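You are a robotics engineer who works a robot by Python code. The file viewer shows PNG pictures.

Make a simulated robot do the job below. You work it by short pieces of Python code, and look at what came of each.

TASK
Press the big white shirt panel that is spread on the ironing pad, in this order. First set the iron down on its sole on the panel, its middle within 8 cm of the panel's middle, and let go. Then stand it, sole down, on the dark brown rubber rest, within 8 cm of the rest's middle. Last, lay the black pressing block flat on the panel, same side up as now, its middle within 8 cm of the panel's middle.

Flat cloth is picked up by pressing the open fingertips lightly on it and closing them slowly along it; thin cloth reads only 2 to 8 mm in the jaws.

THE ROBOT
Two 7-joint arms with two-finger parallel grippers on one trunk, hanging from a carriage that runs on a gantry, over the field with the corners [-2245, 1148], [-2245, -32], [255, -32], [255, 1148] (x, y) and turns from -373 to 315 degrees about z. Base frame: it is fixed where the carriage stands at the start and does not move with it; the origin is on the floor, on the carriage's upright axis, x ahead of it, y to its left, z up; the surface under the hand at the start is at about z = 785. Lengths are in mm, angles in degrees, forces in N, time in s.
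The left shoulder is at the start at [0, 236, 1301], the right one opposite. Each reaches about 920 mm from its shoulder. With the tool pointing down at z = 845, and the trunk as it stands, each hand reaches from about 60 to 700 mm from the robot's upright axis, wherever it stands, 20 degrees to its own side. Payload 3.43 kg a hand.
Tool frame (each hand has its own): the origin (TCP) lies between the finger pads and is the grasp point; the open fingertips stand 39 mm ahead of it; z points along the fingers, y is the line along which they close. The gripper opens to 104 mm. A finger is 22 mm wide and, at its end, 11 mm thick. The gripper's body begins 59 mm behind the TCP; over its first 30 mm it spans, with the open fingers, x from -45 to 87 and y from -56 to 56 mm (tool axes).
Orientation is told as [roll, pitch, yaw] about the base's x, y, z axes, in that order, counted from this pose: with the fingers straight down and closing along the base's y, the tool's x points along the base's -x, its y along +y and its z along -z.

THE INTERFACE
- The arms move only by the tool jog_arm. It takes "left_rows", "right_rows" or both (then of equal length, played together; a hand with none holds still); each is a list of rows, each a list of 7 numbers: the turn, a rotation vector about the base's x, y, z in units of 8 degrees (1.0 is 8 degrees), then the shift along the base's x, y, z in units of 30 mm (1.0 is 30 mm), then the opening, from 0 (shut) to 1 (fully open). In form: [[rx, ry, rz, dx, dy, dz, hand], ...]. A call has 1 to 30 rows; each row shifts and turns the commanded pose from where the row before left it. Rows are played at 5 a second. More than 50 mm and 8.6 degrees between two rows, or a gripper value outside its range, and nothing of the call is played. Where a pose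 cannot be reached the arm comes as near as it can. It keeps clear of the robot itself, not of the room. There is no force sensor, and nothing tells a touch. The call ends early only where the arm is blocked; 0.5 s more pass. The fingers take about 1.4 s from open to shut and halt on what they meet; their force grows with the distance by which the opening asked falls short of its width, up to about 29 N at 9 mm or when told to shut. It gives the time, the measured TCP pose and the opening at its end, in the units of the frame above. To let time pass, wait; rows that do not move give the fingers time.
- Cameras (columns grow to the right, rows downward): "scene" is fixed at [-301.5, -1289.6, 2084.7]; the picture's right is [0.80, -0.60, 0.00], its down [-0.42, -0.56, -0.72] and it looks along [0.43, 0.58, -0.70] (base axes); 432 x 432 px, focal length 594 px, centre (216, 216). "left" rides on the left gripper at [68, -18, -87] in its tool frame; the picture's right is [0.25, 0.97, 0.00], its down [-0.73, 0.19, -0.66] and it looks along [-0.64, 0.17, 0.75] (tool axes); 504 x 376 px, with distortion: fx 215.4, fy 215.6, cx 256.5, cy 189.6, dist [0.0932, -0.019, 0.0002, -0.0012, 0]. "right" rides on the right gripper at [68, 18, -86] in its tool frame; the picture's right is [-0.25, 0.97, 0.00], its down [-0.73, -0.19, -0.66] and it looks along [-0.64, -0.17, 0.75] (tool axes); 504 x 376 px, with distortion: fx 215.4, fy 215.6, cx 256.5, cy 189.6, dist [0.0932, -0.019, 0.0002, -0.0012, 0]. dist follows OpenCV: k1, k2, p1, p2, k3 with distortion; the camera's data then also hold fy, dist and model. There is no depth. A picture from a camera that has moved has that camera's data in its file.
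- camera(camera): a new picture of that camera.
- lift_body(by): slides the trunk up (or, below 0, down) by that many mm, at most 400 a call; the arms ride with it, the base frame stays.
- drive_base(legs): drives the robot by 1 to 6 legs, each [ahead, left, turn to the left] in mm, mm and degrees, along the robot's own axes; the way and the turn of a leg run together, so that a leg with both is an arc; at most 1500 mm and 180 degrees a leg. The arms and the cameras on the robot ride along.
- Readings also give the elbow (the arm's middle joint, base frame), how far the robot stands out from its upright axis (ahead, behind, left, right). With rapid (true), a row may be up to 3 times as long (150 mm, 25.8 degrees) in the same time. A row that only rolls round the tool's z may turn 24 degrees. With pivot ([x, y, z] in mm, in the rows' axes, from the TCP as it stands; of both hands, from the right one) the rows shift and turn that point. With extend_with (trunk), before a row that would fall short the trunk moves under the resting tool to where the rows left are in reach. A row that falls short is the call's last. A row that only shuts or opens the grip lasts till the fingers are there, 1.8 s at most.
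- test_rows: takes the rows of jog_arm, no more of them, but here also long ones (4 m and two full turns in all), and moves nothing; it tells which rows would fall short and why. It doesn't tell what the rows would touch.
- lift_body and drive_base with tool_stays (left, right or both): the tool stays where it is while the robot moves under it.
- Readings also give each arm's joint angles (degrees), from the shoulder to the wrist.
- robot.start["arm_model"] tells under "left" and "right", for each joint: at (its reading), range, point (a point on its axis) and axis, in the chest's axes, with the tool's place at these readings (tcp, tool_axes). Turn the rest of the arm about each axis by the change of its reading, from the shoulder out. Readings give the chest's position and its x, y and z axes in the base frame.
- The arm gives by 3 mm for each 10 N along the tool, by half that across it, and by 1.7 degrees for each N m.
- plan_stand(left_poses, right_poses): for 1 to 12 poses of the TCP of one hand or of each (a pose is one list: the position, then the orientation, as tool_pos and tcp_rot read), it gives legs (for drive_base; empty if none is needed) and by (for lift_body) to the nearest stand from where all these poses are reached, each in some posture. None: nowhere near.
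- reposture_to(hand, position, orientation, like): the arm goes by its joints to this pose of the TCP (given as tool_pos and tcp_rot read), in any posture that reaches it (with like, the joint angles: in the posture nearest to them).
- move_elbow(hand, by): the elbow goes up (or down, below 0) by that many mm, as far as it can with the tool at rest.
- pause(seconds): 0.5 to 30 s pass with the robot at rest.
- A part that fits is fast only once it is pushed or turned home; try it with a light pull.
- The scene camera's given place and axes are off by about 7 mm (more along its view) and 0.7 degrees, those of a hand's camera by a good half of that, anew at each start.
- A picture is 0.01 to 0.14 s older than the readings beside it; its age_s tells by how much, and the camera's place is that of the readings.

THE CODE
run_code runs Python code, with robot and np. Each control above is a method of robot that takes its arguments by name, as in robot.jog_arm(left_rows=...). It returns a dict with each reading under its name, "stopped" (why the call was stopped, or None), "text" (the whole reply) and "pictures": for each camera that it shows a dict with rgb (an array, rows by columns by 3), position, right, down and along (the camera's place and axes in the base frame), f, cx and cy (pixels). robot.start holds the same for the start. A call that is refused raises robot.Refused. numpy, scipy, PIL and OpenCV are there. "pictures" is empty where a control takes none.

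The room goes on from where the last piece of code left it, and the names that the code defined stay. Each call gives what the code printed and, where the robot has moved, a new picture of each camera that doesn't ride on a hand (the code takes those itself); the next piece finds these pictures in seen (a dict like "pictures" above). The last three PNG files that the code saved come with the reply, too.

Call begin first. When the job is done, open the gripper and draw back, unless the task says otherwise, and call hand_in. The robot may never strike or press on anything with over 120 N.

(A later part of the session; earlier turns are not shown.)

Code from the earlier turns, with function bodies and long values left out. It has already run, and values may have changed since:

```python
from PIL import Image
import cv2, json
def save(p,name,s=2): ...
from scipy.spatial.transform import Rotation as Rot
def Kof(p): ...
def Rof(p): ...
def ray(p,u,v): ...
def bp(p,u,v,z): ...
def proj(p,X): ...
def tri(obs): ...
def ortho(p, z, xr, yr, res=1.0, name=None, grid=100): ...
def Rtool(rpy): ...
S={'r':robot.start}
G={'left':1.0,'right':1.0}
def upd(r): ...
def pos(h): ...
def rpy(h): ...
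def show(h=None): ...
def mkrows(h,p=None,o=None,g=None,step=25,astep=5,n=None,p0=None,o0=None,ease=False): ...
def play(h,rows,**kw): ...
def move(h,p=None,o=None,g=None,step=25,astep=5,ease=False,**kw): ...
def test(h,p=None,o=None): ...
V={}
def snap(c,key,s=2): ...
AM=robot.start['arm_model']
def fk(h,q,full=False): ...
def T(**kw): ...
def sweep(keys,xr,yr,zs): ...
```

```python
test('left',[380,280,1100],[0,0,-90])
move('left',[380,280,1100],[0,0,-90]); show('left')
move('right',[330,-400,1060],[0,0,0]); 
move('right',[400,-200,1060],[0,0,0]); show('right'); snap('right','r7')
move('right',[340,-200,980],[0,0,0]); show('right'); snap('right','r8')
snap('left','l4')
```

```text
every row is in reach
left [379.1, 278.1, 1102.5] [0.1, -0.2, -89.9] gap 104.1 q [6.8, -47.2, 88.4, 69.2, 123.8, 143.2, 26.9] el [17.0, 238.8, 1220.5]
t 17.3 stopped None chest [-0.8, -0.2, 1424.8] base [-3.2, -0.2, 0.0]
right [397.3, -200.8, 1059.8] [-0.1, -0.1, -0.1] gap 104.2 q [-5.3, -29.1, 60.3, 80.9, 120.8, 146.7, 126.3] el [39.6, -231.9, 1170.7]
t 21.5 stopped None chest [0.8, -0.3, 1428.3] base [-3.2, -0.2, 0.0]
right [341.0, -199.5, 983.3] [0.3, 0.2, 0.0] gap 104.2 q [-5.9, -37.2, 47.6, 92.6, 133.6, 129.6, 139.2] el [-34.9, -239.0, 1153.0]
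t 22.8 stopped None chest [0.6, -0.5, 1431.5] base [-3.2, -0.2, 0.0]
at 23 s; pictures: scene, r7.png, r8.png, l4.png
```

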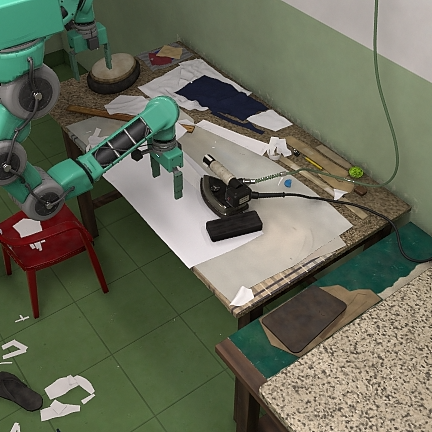

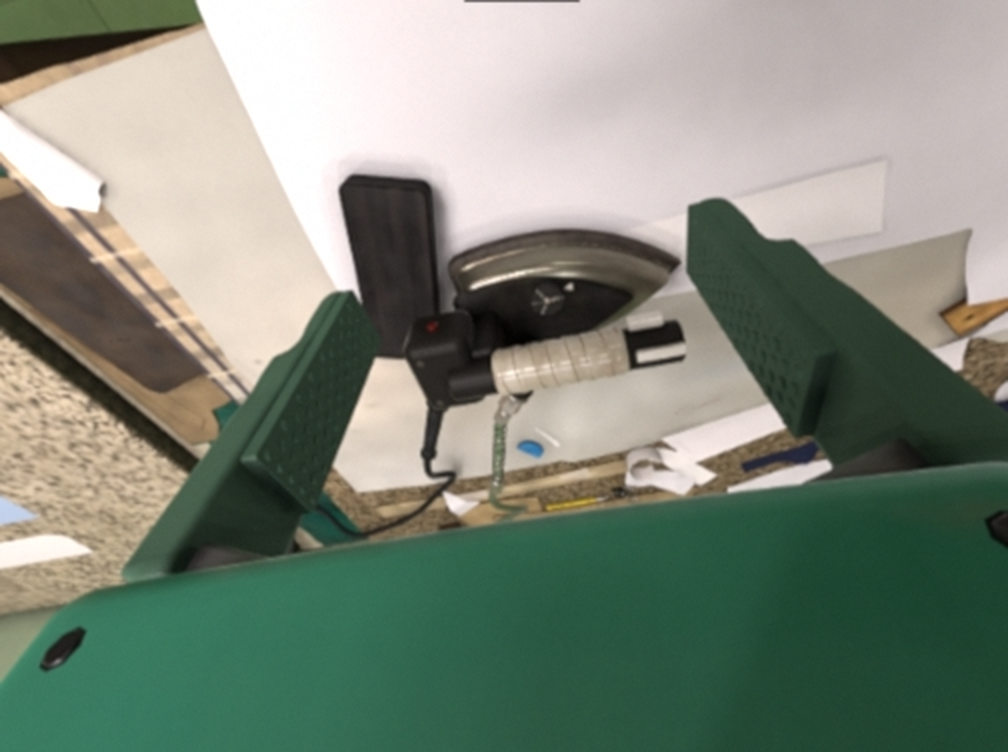

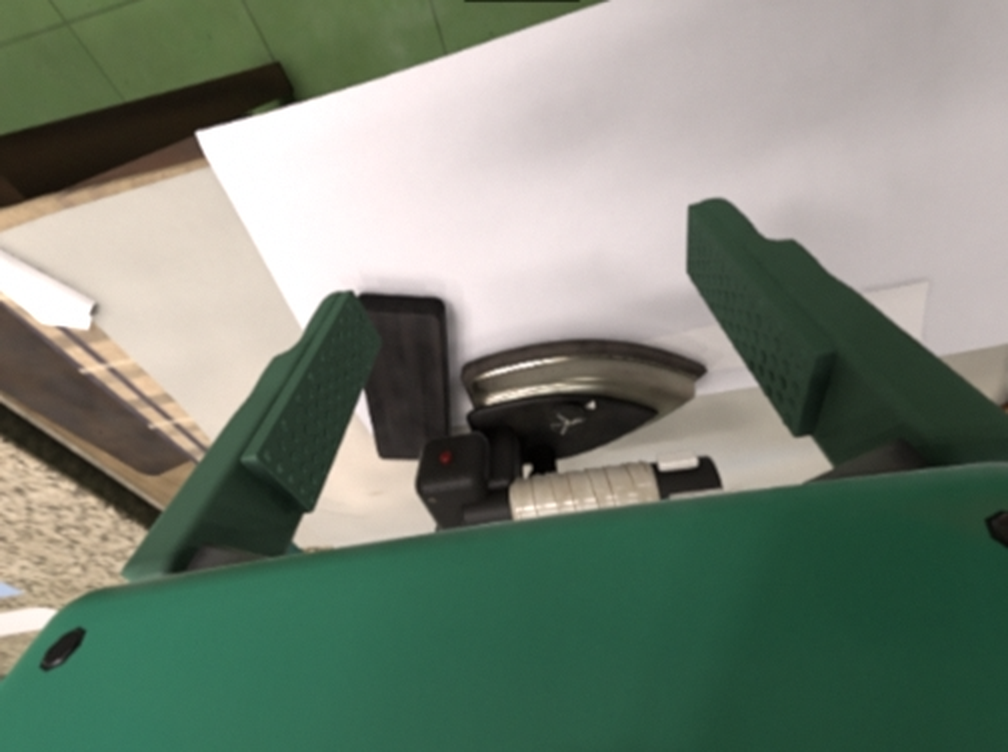

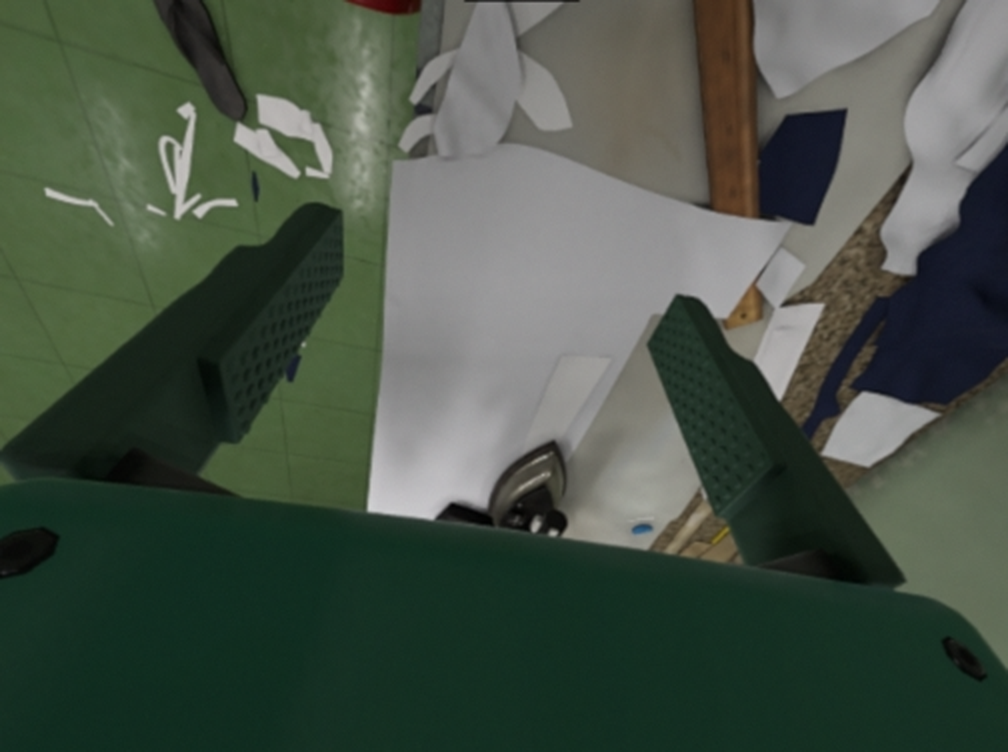

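```python
move('right',[400,-220,1070],[0,0,0]);
test('right',[540,-280,1070],[0,0,90])
move('right',[540,-280,1070],[0,0,90],astep=7); show('right'); snap('right','r9')
move('right',[540,-200,1040],[0,0,90]); show('right'); snap('right','r10')
move('right',[620,-230,1050],[0,0,90]); show('right'); snap('right','r11')
```

```text
every row is in reach
right [541.5, -280.0, 1069.2] [0.1, 0.0, 90.4] gap 104.2 q [4.6, 2.9, 58.7, 42.2, 132.3, 130.9, 37.4] el [169.6, -248.3, 1230.3]
t 27.4 stopped None chest [-0.0, 0.1, 1435.6] base [-3.2, -0.2, 0.0]
right [538.7, -198.4, 1038.0] [0.1, 0.2, 89.6] gap 104.2 q [-4.1, 2.8, 53.5, 45.1, 134.7, 126.8, 49.4] el [162.1, -223.6, 1215.3]
t 28.7 stopped None chest [-0.1, 0.0, 1435.6] base [-3.2, -0.2, 0.0]
right [619.9, -229.5, 1052.1] [-0.1, -0.2, 90.2] gap 104.2 q [-0.4, 28.9, 37.4, 29.8, 140.2, 118.4, 50.3] el [242.3, -233.1, 1264.1]
t 30.0 stopped None chest [-0.3, 0.1, 1435.6] base [-3.2, -0.2, 0.0]
at 30 s; pictures: scene, r9.png, r10.png, r11.png
```

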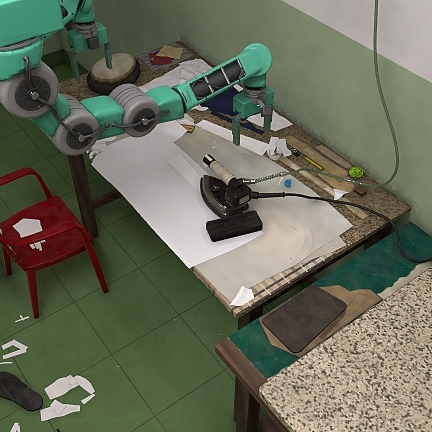

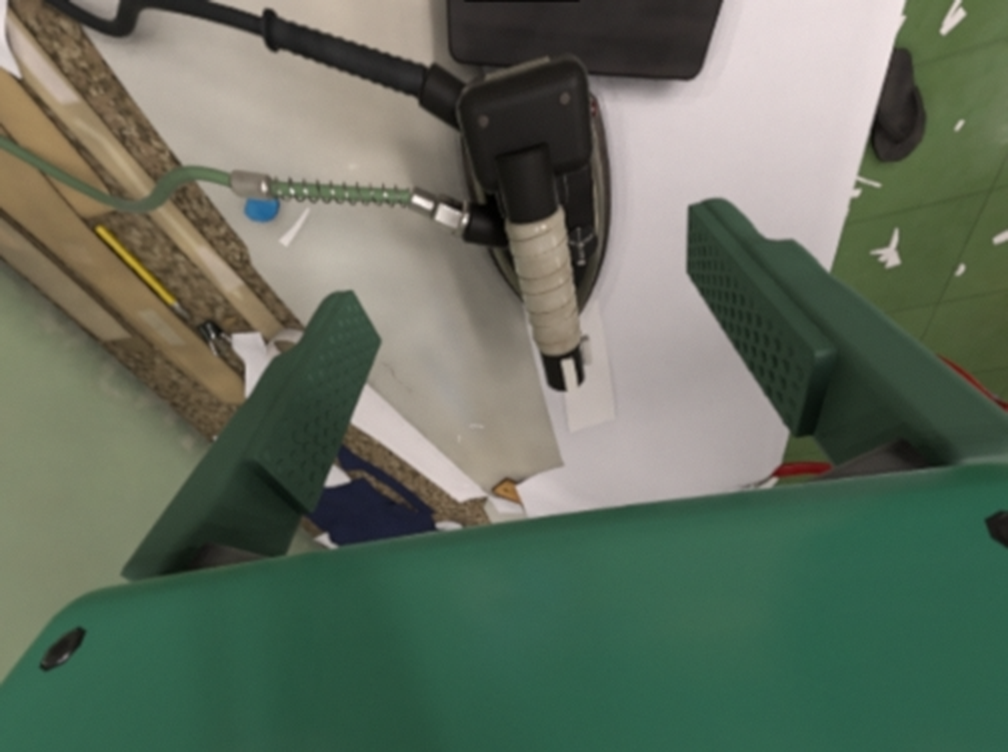

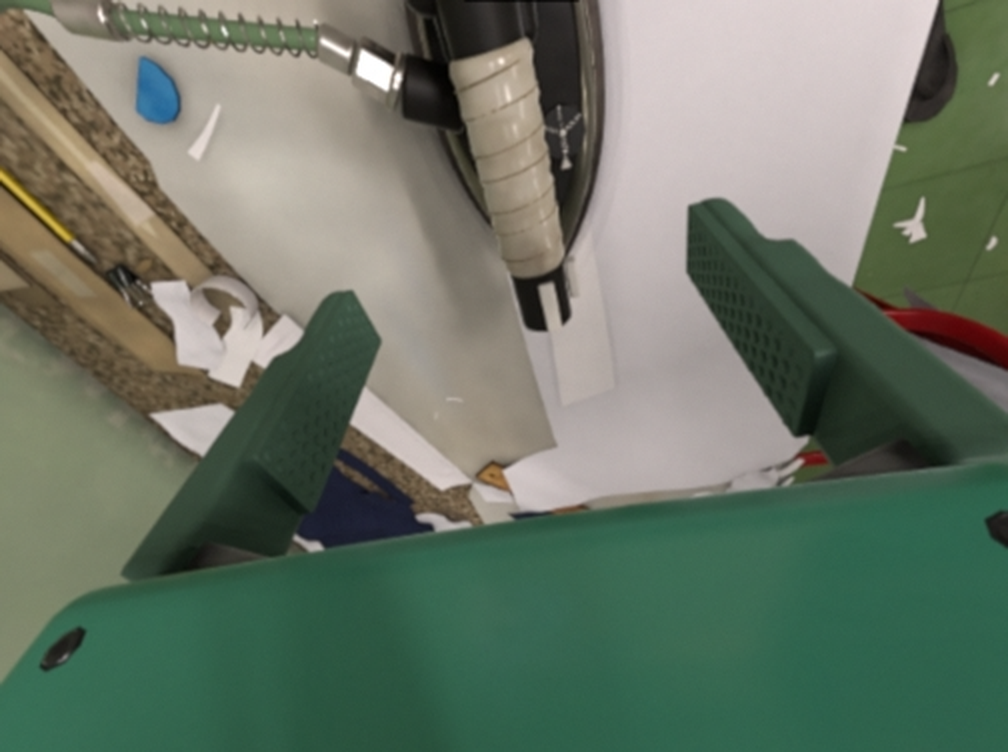

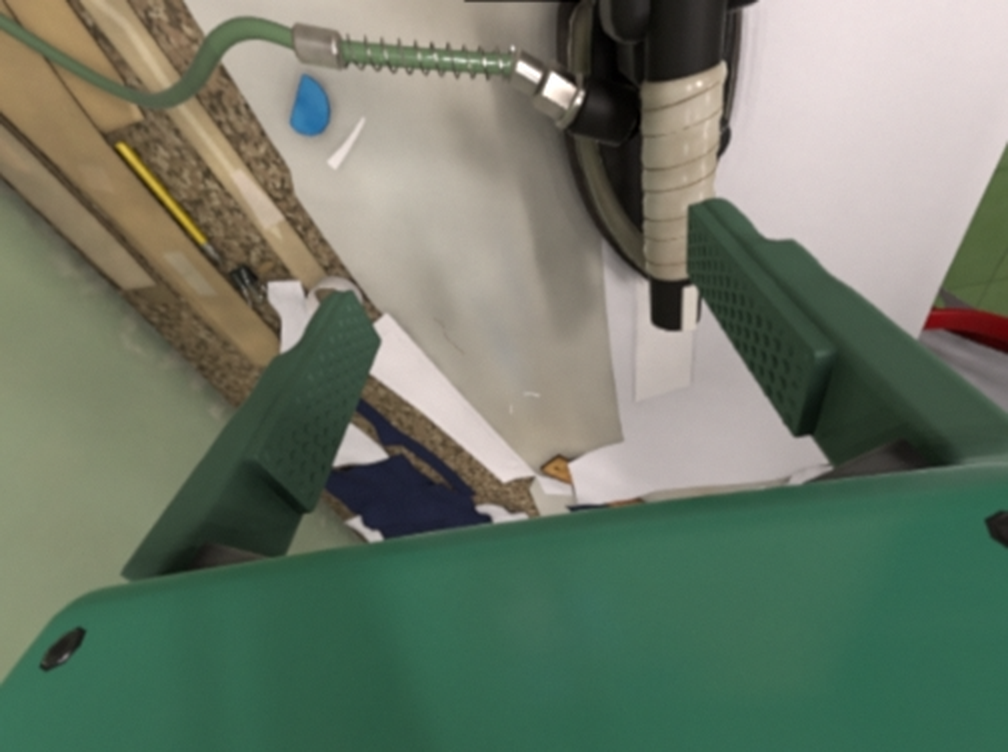

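```python
from scipy.optimize import least_squares
PTS={
'card':dict(r3=(483,165),r4=(595,146),r5=(402,35),r6=(367,177),r1=(218,220),r0=(167,232),s3=(814,1035)),
'scrap':dict(r3=(643,74),r4=(822,31),r6=(524,73),r1=(305,153),r0=(237,168),s3=(690,916)),
'pNR':dict(r0=(468,78),r1=(542,59),r8=(195,132),s3=(570,805)),
'pFR':dict(r1=(571,368),r5=(867,262),r4=(955,311),r0=(524,380),s0=(789,703)),
'spot':dict(r3=(680,340),r5=(684,301),r6=(614,380),r1=(459,391),s0=(885,686)),
'stripR':dict(r9=(567,360),r10=(547,284),r11=(690,287),r7=(637,356),l0=(235,200)),
'stripF':dict(r9=(572,388),r10=(554,329),r11=(688,330),r7=(686,349)),
'tip':dict(r7=(680,262),r8=(707,370),l0=(390,168),l1=(374,214),l3=(396,305),l4=(555,441)),
'lamp':dict(r7=(432,326),r8=(445,457),r0=(648,383),r1=(711,369),l3=(134,263)),
'nut':dict(r9=(448,217),r10=(378,72),r11=(557,97),r7=(510,406),l0=(88,222)),
'ferr':dict(r9=(250,184),r11=(318,45),r10=(88,16),l0=(71,335),s0=(850,521)),
'notch':dict(r7=(971,229),r9=(563,465),r10=(556,446),r11=(623,440),l0=(624,271),l1=(590,303),l3=(559,362),s3=(520,428)),
'lab1':dict(r7=(886,159),r8=(927,281),r9=(615,419),r10=(615,386),r11=(691,385),l0=(577,164),l1=(541,212),l3=(520,301),l4=(560,356)),
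'lab2':dict(r7=(882,232),r9=(570,432),r10=(562,406),r11=(636,401),l0=(567,238),l1=(536,274),l3=(516,342),l4=(612,358),s3=(541,461)),
'pNL':dict(l3=(738,143),l4=(392,161)),
'dial':dict(r7=(545,299),r8=(566,423),r9=(581,243),r10=(562,130),l0=(169,90),l1=(173,162)),
'blue':dict(r9=(262,209),r10=(157,92),r11=(311,106),r7=(530,449),r1=(694,473),l4=(642,527),s0=(863,549)),
}
def corr(p,x):
    q=dict(p); Rm=Rof(p); 
    q['position']=p['position']+Rm.T@x[:3]
    R2=Rot.from_rotvec(np.radians(x[3:6])).as_matrix()@Rm
    q['right'],q['down'],q['along']=R2
    return q
def px(k,v):
    s=3 if k[0]=='s' else 2
    return np.array([(v[0]+.5)/s-.5,(v[1]+.5)/s-.5])
def BA():
    names=list(PTS)
    X0=[tri([(V[k],*px(k,v)) for k,v in PTS[n].items()])[0] for n in names]
    ci={'r':0,'l':6,'s':12}
    def f(x):
        res=list(x[:18]/np.array([3,3,3,.4,.4,.4]*2+[6,6,10,.7,.7,.7]))
        C={k:corr(V[k],x[ci[k[0]]:ci[k[0]]+6]) for k in V}
        for i,n in enumerate(names):
            for k,v in PTS[n].items(): res+=list((proj(C[k],x[18+3*i:21+3*i])[0]-px(k,v))/0.8)
        return np.array(res)
    s=least_squares(f,np.r_[np.zeros(18),np.ravel(X0)],loss='soft_l1')
    print(s.x[:18].reshape(3,6),np.sqrt(np.mean(s.fun**2)))
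    W={n:s.x[18+3*i:21+3*i] for i,n in enumerate(names)}
    for n in W: print(n,W[n])
    return {k:s.x[i:i+6] for k,i in ci.items()},W
CAL,W=BA()
def C(k): return corr(V[k],CAL[k[0]])
ortho(C('r9'),785,(380,880),(-420,80),0.6,'a.png',50)
ortho(C('l3'),785,(230,730),(-450,330),0.7,'b.png',50)
ortho(C('r6'),738,(250,700),(-850,-450),0.6,'c.png',50)
```

```text
[[-1.03  1.45  0.98  0.06 -0.07  0.33]
 [-0.98 -0.76 -0.86  0.39 -0.03 -0.1 ]
 [ 1.5   2.5  -3.11  0.8  -0.13  0.08]] 2.7085850397053335
card [ 340.94 -681.2   726.98]
scrap [ 300.95 -546.87  785.98]
pNR [ 290.76 -373.61  782.7 ]
pFR [ 544.51 -396.45  785.42]
spot [ 547.36 -519.48  784.13]
stripR [ 534.48 -146.48  909.27]
stripF [ 535.4  -114.6   907.81]
tip [535.2  -85.91 792.1 ]
lamp [ 495.15 -289.7   875.06]
nut [ 592.2  -253.12  875.09]
ferr [ 699.05 -297.27  875.44]
notch [573.09 135.44 784.43]
lab1 [495.8   56.78 785.99]
lab2 [554.68  69.7  786.34]
pNL [288.13 214.26 773.23]
dial [ 509.83 -203.29  847.67]
blue [ 753.26 -270.13  788.34]
at 30 s; pictures: a.png, b.png, c.png
```

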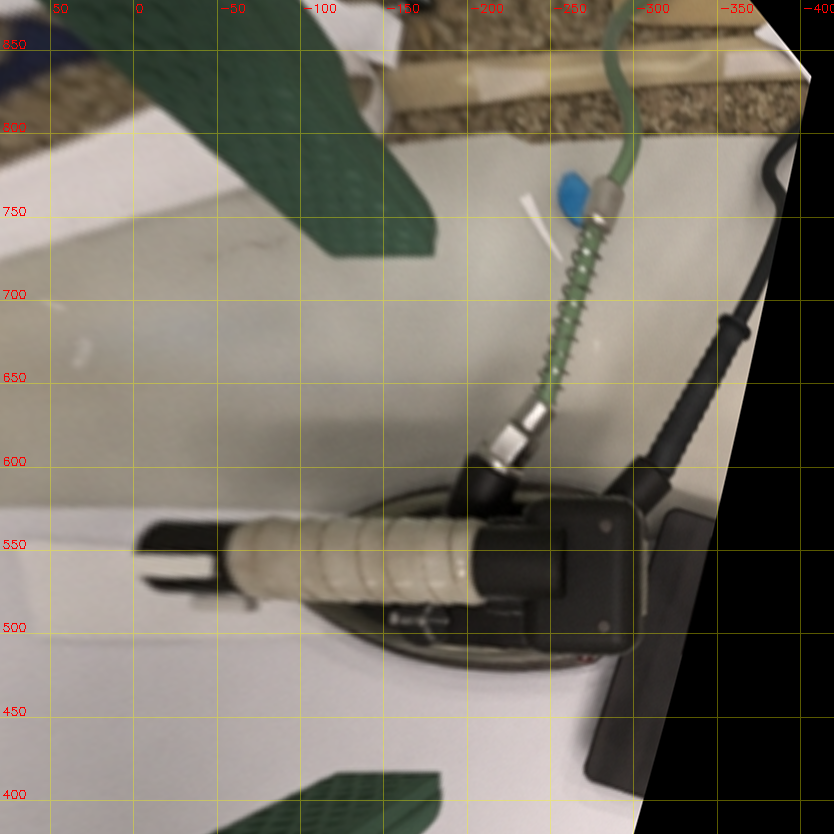

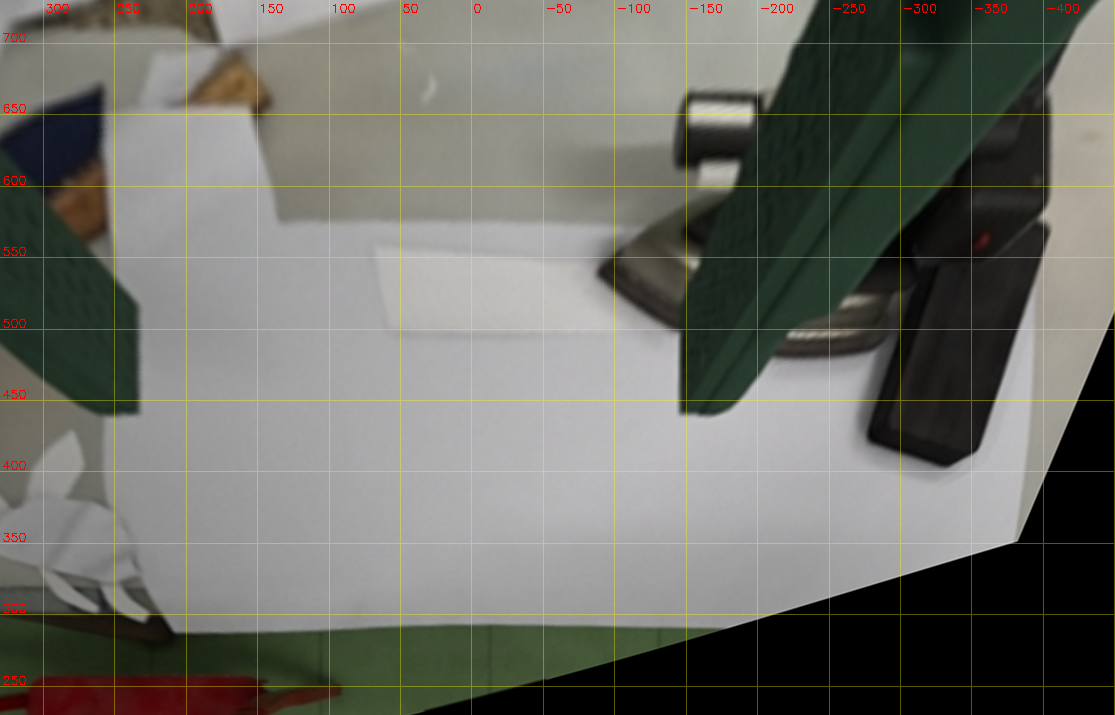

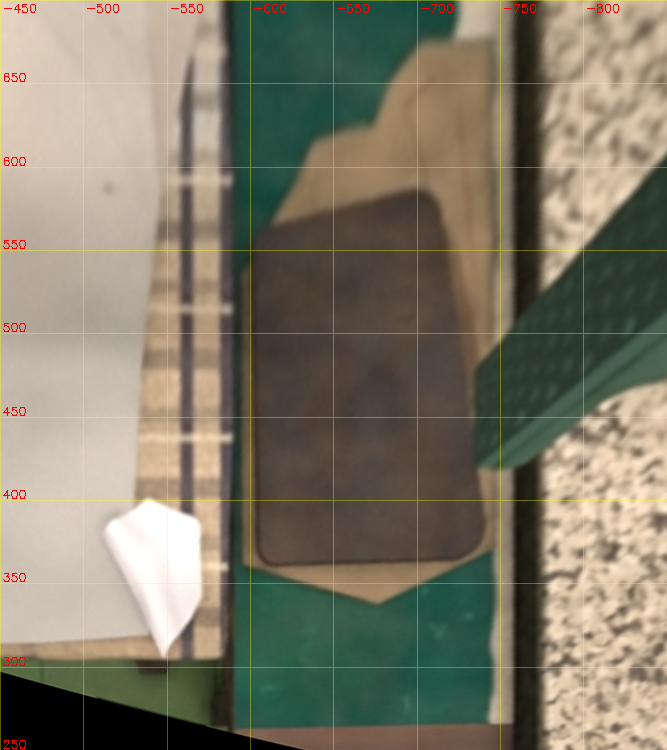

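```python
def ik(h,p,o,chest,q0):
    lo,hi=np.array(AM[h]['range']).T
    def f(q):
        t,A=fk(h,q)
        return np.r_[t+chest-p,200*Rot.from_matrix(A@Rtool(o).T).as_rotvec(),0.003*(q-q0)]
    s=least_squares(f,np.clip(q0,lo+1,hi-1),bounds=(lo,hi))
    return s.x,np.linalg.norm(s.fun[:6])
poses=[([535,-203,905],[0,0,90]),([535,-203,1020],[0,0,90]),([435,-68,960],[0,0,90]),([435,-68,905],[0,0,90]),([435,-68,1040],[0,0,90]),([470,-400,1040],[0,0,135]),([480,-666,1020],[0,0,180]),([480,-666,855],[0,0,180]),([480,-330,1000],[0,0,-15]),([480,-330,825],[0,0,-15]),([440,-58,825],[0,0,0])]
for ch in ([80,-28,1370],[110,-28,1340]):
    q=np.array(S['r']['right_joint angles']); print(ch)
    for p,o in poses:
        q,e=ik('right',np.array(p,float),o,np.array(ch,float),q); print(p,o,q.round(0),round(e,1),(fk('right',q,True)[2][3]+ch).round())
print(robot.plan_stand(right_poses=[p+o for p,o in poses])['text'])
# panel middle
poly=np.array([(290,-374),(544,-396),(573,135),(655,157),(655,255),(550,250),(400,257),(288,210)],np.float32)
m=cv2.moments(poly); print(m['m10']/m['m00'],m['m01']/m['m00'])
ortho(C('r7'),815,(380,620),(-420,-240),0.3,'a.png',50)
ortho(C('r10'),893,(450,650),(-300,-80),0.3,'b.png',20)
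```

```text
[80, -28, 1370]
[535, -203, 905] [0, 0, 90] [ -8. -14.  47.  65. 138. 123.  55.] 0.0 [ 160. -253. 1099.]
[535, -203, 1020] [0, 0, 90] [ -8. -19.  67.  62. 124. 143.  41.] 0.0 [ 172. -252. 1138.]
[435, -68, 960] [0, 0, 90] [-29. -29.  58.  77. 130. 135.  69.] 0.0 [ 109. -248. 1106.]
[435, -68, 905] [0, 0, 90] [-29. -27.  51.  75. 137. 124.  76.] 0.0 [ 104. -250. 1094.]
[435, -68, 1040] [0, 0, 90] [-29. -36.  78.  70. 120. 148.  59.] 0.0 [ 118. -243. 1145.]
[470, -400, 1040] [0, 0, 135] [ 19. -42.  93.  56. 128. 137. -26.] 0.0 [ 120. -278. 1177.]
[480, -666, 1020] [0, 0, 180] [ 45.   8.  67.  24. 137. 124. -89.] 0.0 [ 214. -398. 1207.]
[480, -666, 855] [0, 0, 180] [ 45.  15.  44.  22. 150.  97. -75.] 0.0 [ 222. -406. 1164.]
[480, -330, 1000] [0, 0, -15] [  -2.  -66.   95.   66.  138.   96. -172.] 105.0 [  44. -265. 1181.]
[480, -330, 825] [0, 0, -15] [   1.  -42.   95.   17.  147.   77. -172.] 62.4 [ 124. -265. 1183.]
[440, -58, 825] [0, 0, 0] [ -31.  -35.   95.   12.  154.   85. -172.] 7.5 [ 137. -230. 1189.]
[110, -28, 1340]
[535, -203, 905] [0, 0, 90] [ -8. -21.  51.  73. 133. 130.  51.] 0.0 [ 164. -256. 1068.]
[535, -203, 1020] [0, 0, 90] [ -8. -28.  76.  66. 118. 150.  36.] 0.0 [ 179. -254. 1117.]
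[435, -68, 960] [0, 0, 90] [-31. -36.  63.  83. 125. 142.  66.] 0.0 [ 121. -258. 1082.]
[435, -68, 905] [0, 0, 90] [-31. -33.  55.  82. 133. 130.  74.] 0.0 [ 114. -262. 1068.]
[435, -68, 1040] [0, 0, 90] [-31. -45.  87.  72. 116. 153.  57.] 0.0 [ 128. -253. 1132.]
[470, -400, 1040] [0, 0, 135] [ 21. -49.  95.  66. 121. 146. -34.] 0.0 [ 130. -272. 1149.]
[480, -666, 1020] [0, 0, 180] [ 47.   2.  73.  29. 131. 133. -96.] 0.0 [ 227. -391. 1174.]
[480, -666, 855] [0, 0, 180] [ 47.   5.  53.  29. 147. 106. -81.] 0.0 [ 227. -391. 1126.]
[480, -330, 1000] [0, 0, -15] [  -3.  -66.   95.   69.  134.  104. -172.] 115.8 [  74. -266. 1151.]
[480, -330, 825] [0, 0, -15] [   0.  -60.   95.   40.  145.   80. -172.] 70.1 [  94. -264. 1148.]
[440, -58, 825] [0, 0, 0] [ -33.  -48.   95.   31.  151.   93. -172.] 10.3 [ 130. -251. 1149.]
legs: [[150.1, -29.3, 0.0]]
by: -100.0
436.284398043475 -50.41257517991458
at 30 s; pictures: scene, a.png, b.png
```

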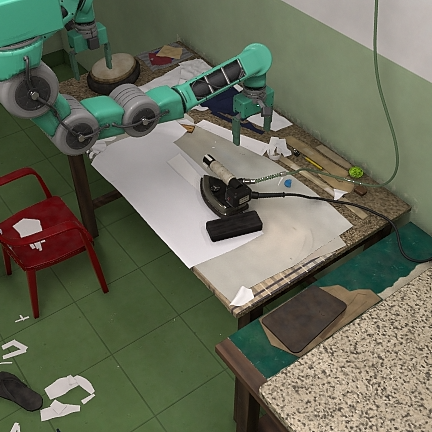

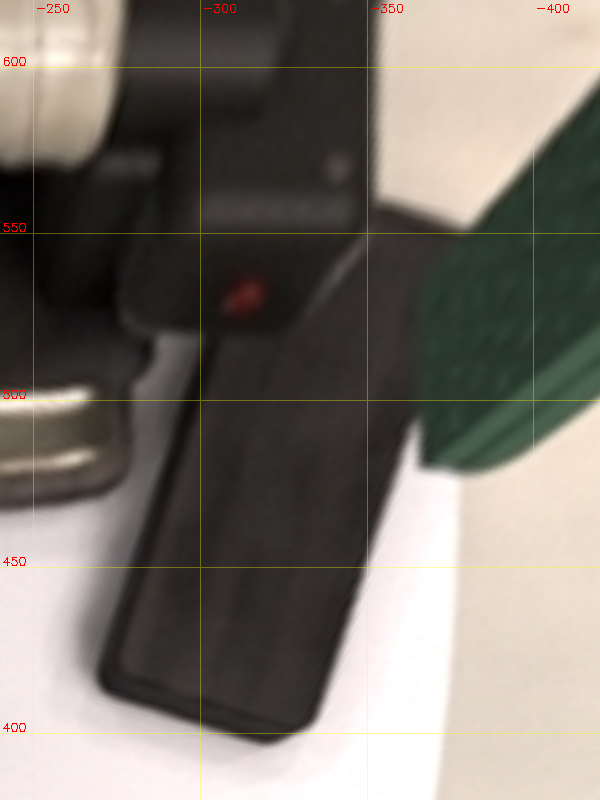

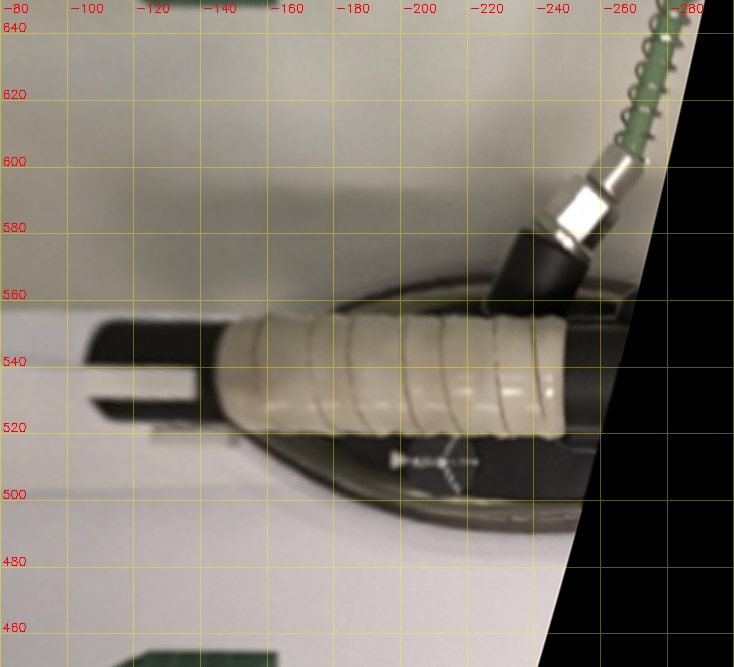

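```python
move('right',[460,-200,1120],[0,0,90])
r=upd(robot.lift_body(by=-60)); show()
r=upd(robot.drive_base(legs=[[83,-26,0]])); show()
test('left',[400,130,960],[0,0,-70])
move('right',[537,-205,1020],[0,0,90],g=0.65); show('right')
snap('right','r12')
move('left',[400,130,960],[0,0,-70]); show('left')
snap('left','l5')
```

```text
left [379.9, 280.6, 1040.2] [0.0, -0.1, -89.9] gap 104.1 q [6.7, -46.2, 84.9, 70.5, 125.9, 140.4, 29.2] el [13.8, 237.9, 1168.2]
right [462.2, -201.7, 1062.0] [-0.2, 0.4, 90.1] gap 104.2 q [-4.3, -19.5, 74.2, 57.6, 120.6, 146.7, 35.0] el [100.1, -228.2, 1167.1]
t 33.5 stopped None chest [-0.6, 0.5, 1381.9] base [-3.2, -0.2, 0.0]
left [460.2, 254.0, 1041.0] [-0.1, -0.1, -89.9] gap 104.1 q [6.7, -46.2, 85.0, 70.4, 125.9, 140.5, 29.2] el [96.7, 210.7, 1164.3]
right [543.7, -227.5, 1062.0] [-0.3, 0.4, 90.1] gap 104.2 q [-4.3, -19.5, 74.2, 57.6, 120.7, 146.6, 35.0] el [181.6, -254.2, 1167.1]
t 35.0 stopped None chest [80.4, -25.4, 1381.8] base [80.7, -24.4, 0.1]
every row is in reach
right [537.4, -206.8, 1018.5] [0.0, 0.0, 90.2] gap 67.8 q [-7.0, -19.4, 66.3, 61.9, 126.1, 140.0, 42.9] el [171.5, -249.3, 1146.8]
t 35.9 stopped None chest [81.8, -26.6, 1382.4] base [81.1, -24.5, 0.1]
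left [398.2, 128.2, 960.0] [0.3, 0.3, -69.9] gap 104.1 q [-14.6, -49.6, 62.9, 89.2, 133.5, 128.7, 78.4] el [32.4, 224.4, 1129.4]
t 37.8 stopped None chest [81.8, -26.5, 1382.4] base [81.1, -24.5, 0.1]
at 38 s; pictures: scene, r12.png, l5.png
```

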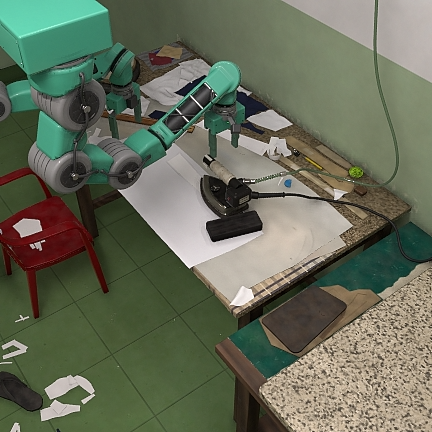

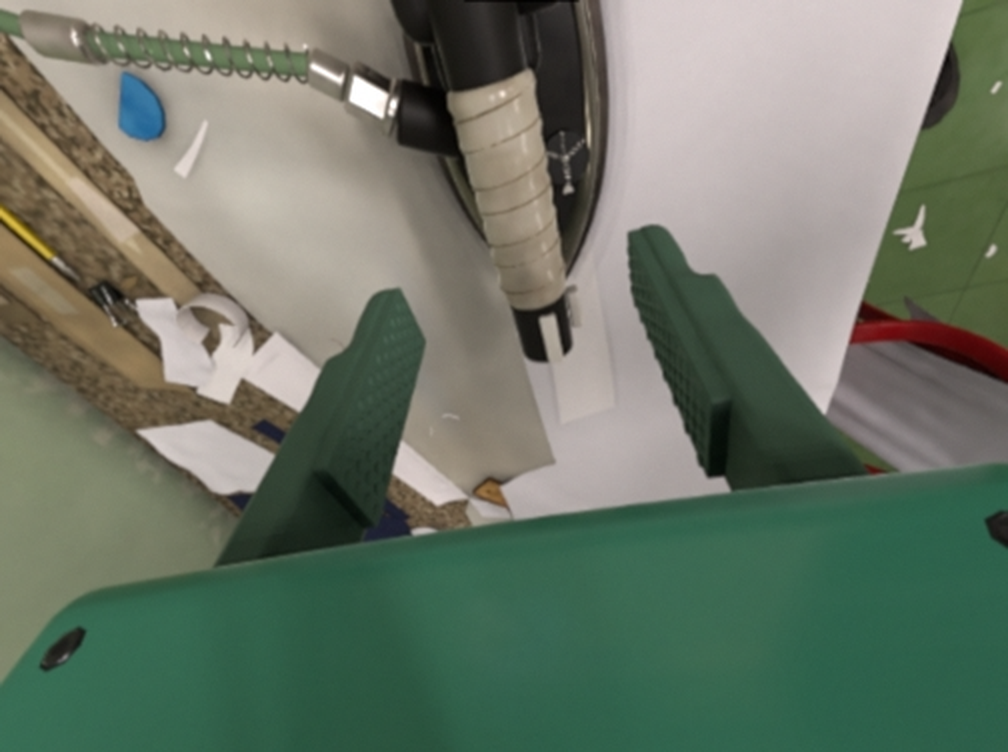

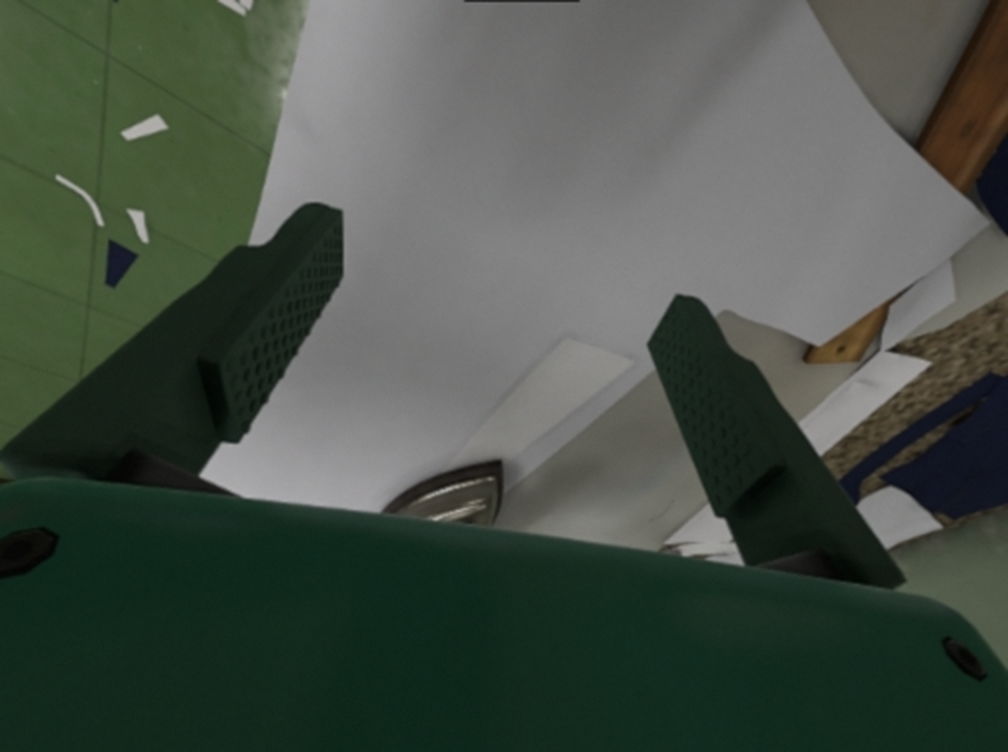

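```python
test('left',[400,100,930],[0,-45,-70])
move('left',[400,100,930],[0,-45,-70]); show('left')
print(proj(C('r12'),[W['stripR'],W['stripF'],W['dial'],W['nut'],W['lab1']])*2+.5)
move('right',[537,-205,965],[0,0,90],g=0.6,step=15); show('right')
snap('right','r13')
snap('left','l6')
```

```text
left hand would fall short: row 4, 5, 6 (row 4: joint 5 at its end (1 is at the shoulder); short by 5.0 mm and 6.0 degrees; another posture of the arm reaches the last pose; with extend_with the robot looks for a place from which the rows are in reach)
left [400.6, 114.3, 944.0] [0.0, -25.8, -70.1] gap 104.1 q [-1.6, -42.9, 38.1, 110.1, 165.1, 116.3, 76.9] el [-6.0, 212.8, 1074.1]
t 39.9 stopped None chest [82.1, -26.0, 1355.6] base [81.1, -24.5, 0.1]
[[549.61 317.92]
 [558.31 361.62]
 [567.88 157.87]
 [371.94 102.41]
 [616.89 406.13]]
right [536.4, -203.3, 965.0] [0.2, -0.1, 89.7] gap 62.5 q [-7.1, -22.1, 69.8, 56.0, 132.6, 130.8, 49.9] el [165.1, -248.5, 1124.0]
t 41.4 stopped None chest [81.9, -26.0, 1355.6] base [81.1, -24.5, 0.1]
at 41 s; pictures: scene, r13.png, l6.png
```

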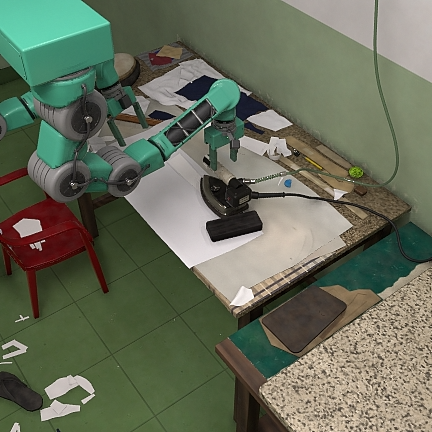

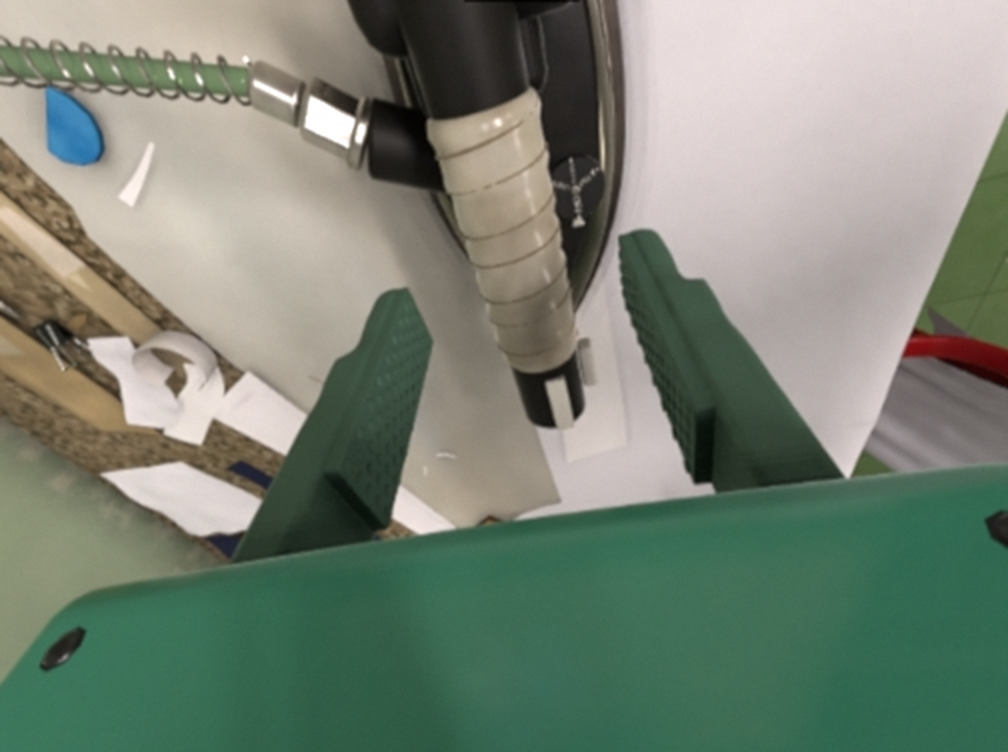

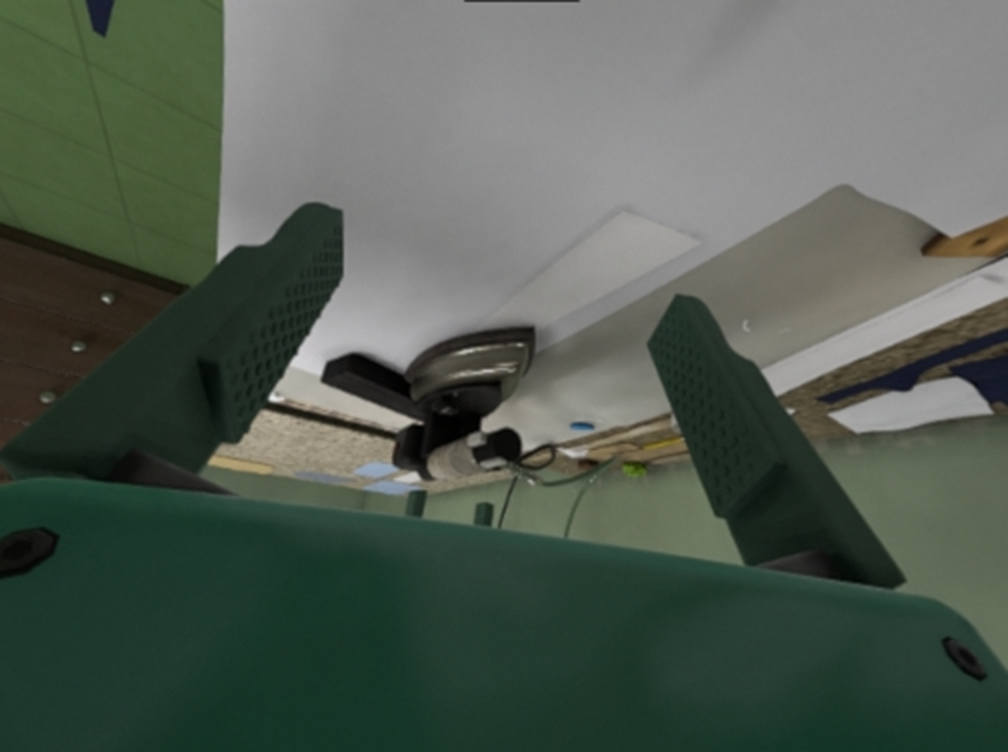

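```python
def T(**kw):
    obs=[(C(k),*px(k,v)) for k,v in kw.items()]
    X,e=tri(obs); print(np.round(X,1),[tuple(x) for x in e]); return X
def B(k,u,v,z): return bp(C(k),*px(k,(u,v)),z)
T(r13=(556,379),r12=(548,316),r10=(547,284),r11=(690,287),r7=(637,356))
T(r13=(575,187),r12=(566,157),r10=(562,130),r7=(545,299),r8=(566,423))
T(r13=(372,178),r12=(398,144),r10=(403,118),r11=(566,131))
# handle axis from silhouette tangents: cylinder along y
def tang(k,u,v):
    p=C(k); w=ray(p,*px(k,(u,v))); n=np.array([w[2],-w[0]]); n/=np.linalg.norm(n); return n,n@p['position'][[0,2]]
obs=[('r13',466,235,1),('r13',558,220,-1),('r11',643,180,1),('r11',716,165,-1),('r7',560,338,0),('r7',565,386,0),('l0',120,121,0),('l0',110,189,0)]
ls=[tang(k,u,v) for k,u,v,s in obs]
s=least_squares(lambda x:[abs(n@x[:2]-d)-x[2] for n,d in ls],[537,892,17]); print(s.x,s.fun)
ortho(C('r13'),892,(470,630),(-300,-100),0.25,'b.png',20)
```

```text
[ 534.1 -146.   908.1] [(-0.7, -0.9), (1.2, 0.7), (-0.8, 0.3), (0.3, -0.2), (-0.0, 0.0)]
[ 509.9 -203.8  849.7] [(-0.2, -1.0), (1.0, 0.5), (-0.1, 0.4), (0.0, 1.2), (-0.1, -0.9)]
[ 590.  -232.9  864.2] [(-1.0, -2.0), (1.5, 0.9), (-1.0, 0.0), (0.2, 0.6)]
[537.31 893.24  17.71] [-0.89 -0.27  0.27 -0.81 -0.68  1.57  1.58 -0.78]
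at 41 s; pictures: b.png
```

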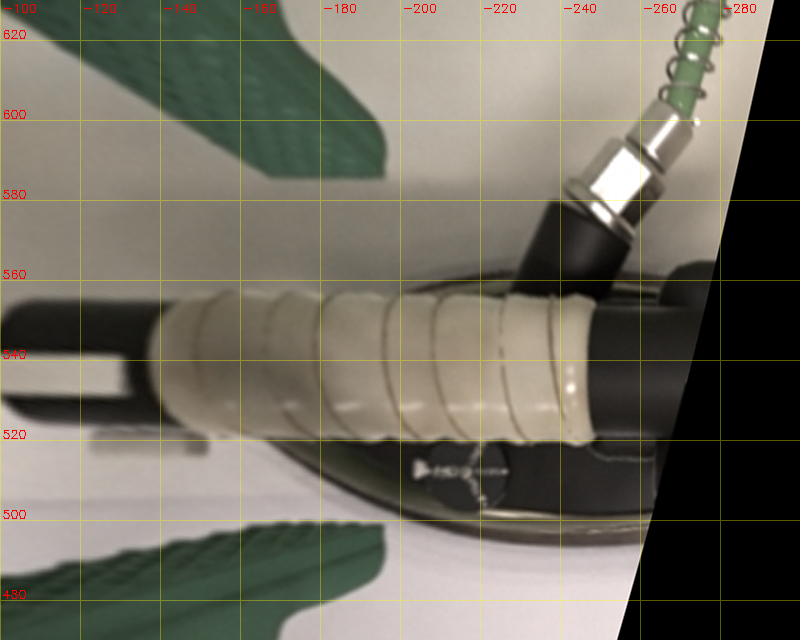

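```python
move('right',[537.5,-206,930],[0,0,89.7],g=0.58,step=10); show('right')
move('right',[537.5,-206,904],[0,0,89.7],g=0.58,step=6); show('right')
snap('right','r14')
def crop(k,box,name,s=5,rot=False):
    im=Image.fromarray(V[k]['rgb']).crop(box); im=im.resize((im.width*s,im.height*s),Image.LANCZOS)
    if rot: im=im.rotate(180)
    im.save(name)
snap('left','l7'); crop('l7',(140,130,340,280),'l7.png',5,True)
```

```text
right [539.0, -208.1, 929.0] [-0.1, 0.2, 89.7] gap 60.3 q [-6.9, -20.6, 64.5, 56.3, 136.3, 124.3, 53.8] el [160.5, -252.1, 1115.8]
t 42.7 stopped None chest [82.1, -26.0, 1355.6] base [81.1, -24.5, 0.1]
right [536.0, -203.9, 905.7] [-0.1, -0.6, 89.8] gap 60.3 q [-7.0, -20.1, 61.2, 56.5, 139.4, 120.2, 56.4] el [157.9, -256.1, 1107.5]
t 44.2 stopped None chest [81.9, -26.0, 1355.6] base [81.1, -24.5, 0.1]
at 44 s; pictures: scene, r14.png, l7.png
```

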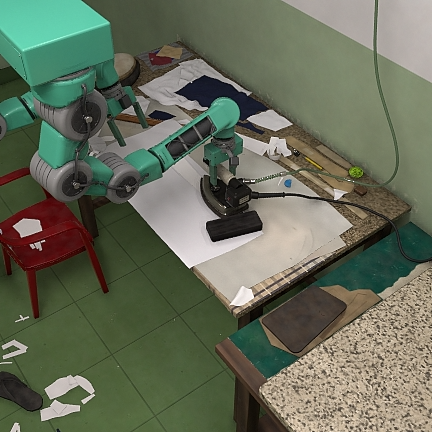

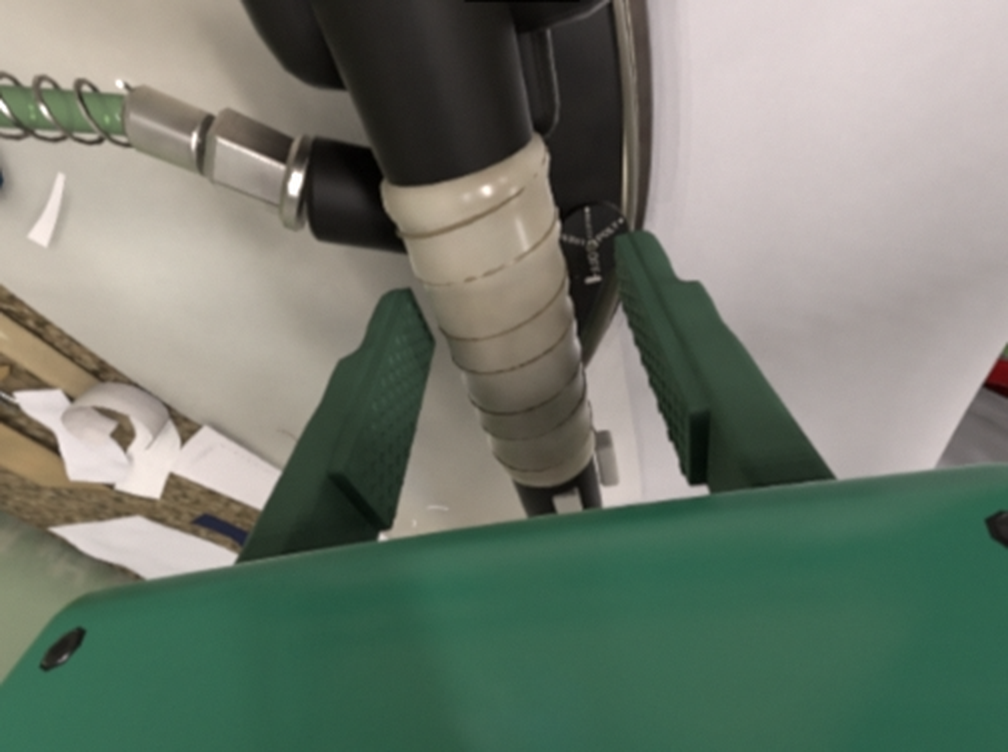

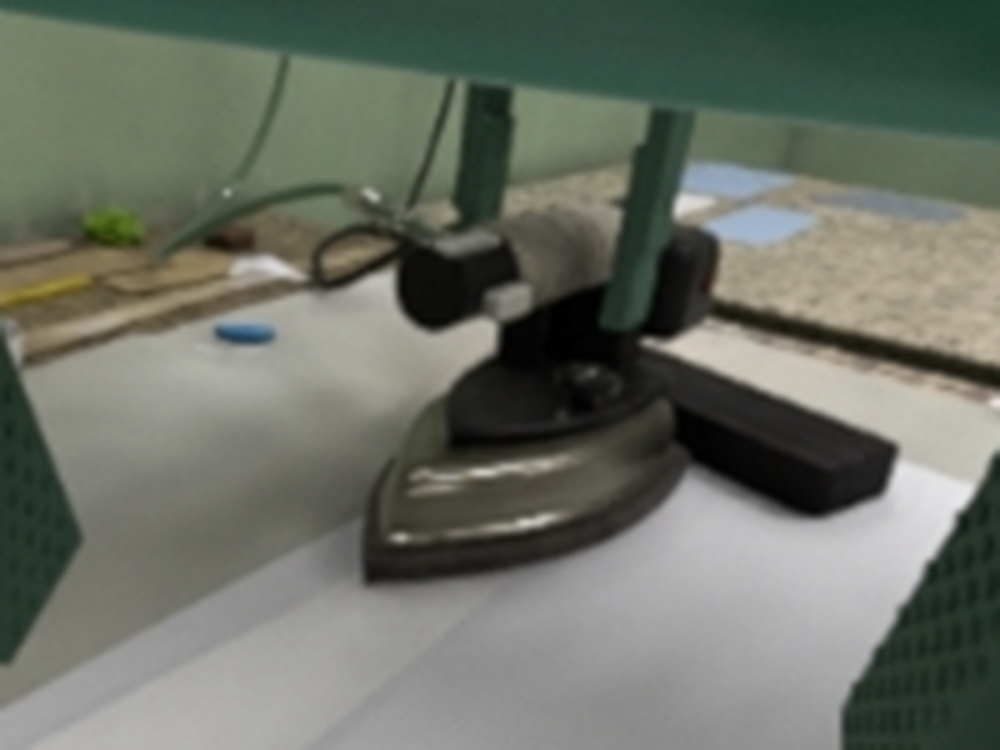

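```python
def rel(h,d=(0,0,0),rv=(0,0,0),g=None,n=1,ease=False,**kw):
    g=G[h] if g is None else g
    if ease:
        s=np.linspace(0,1,n+1); w=np.diff(3*s**2-2*s**3)
    else: w=np.full(n,1/n)
    return play(h,[[*(np.array(rv)/8*k),*(np.array(d)/30*k),g] for k in w],**kw)
rel('right',(1,-2,-1),n=2); show('right')
play('right',[[0,0,0,0,0,0,g] for g in (0.5,0.42,0.36,0.3,0.2,0.0,0.0)]); show('right')
grasp0=(pos('right'),rpy('right'))
snap('right','r15')
rel('right',(0,0,28),n=8,ease=True); show('right')
snap('right','r16')
snap('left','l8'); crop('l8',(140,130,340,280),'l8.png',5,True)
```

```text
right [537.5, -206.6, 904.5] [-0.1, -0.6, 89.8] gap 60.3 q [-6.8, -19.9, 61.1, 56.3, 139.4, 120.2, 56.1] el [160.0, -253.6, 1106.6]
t 45.0 stopped None chest [82.1, -26.0, 1355.6] base [81.1, -24.5, 0.1]
right [537.8, -206.8, 904.4] [-0.1, -0.5, 89.6] gap 31.6 q [-6.8, -19.9, 61.0, 56.3, 139.4, 120.2, 56.3] el [160.0, -253.6, 1106.6]
t 47.3 stopped None chest [82.1, -26.0, 1355.6] base [81.1, -24.5, 0.1]
right [538.0, -207.0, 931.7] [-0.2, -0.1, 89.7] gap 3.2 q [-6.9, -20.7, 64.3, 57.1, 136.1, 125.2, 53.2] el [162.7, -251.9, 1112.9]
t 49.9 stopped None chest [82.0, -26.0, 1355.6] base [81.1, -24.5, 0.1]
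at 50 s; pictures: scene, r15.png, r16.png, l8.png
```

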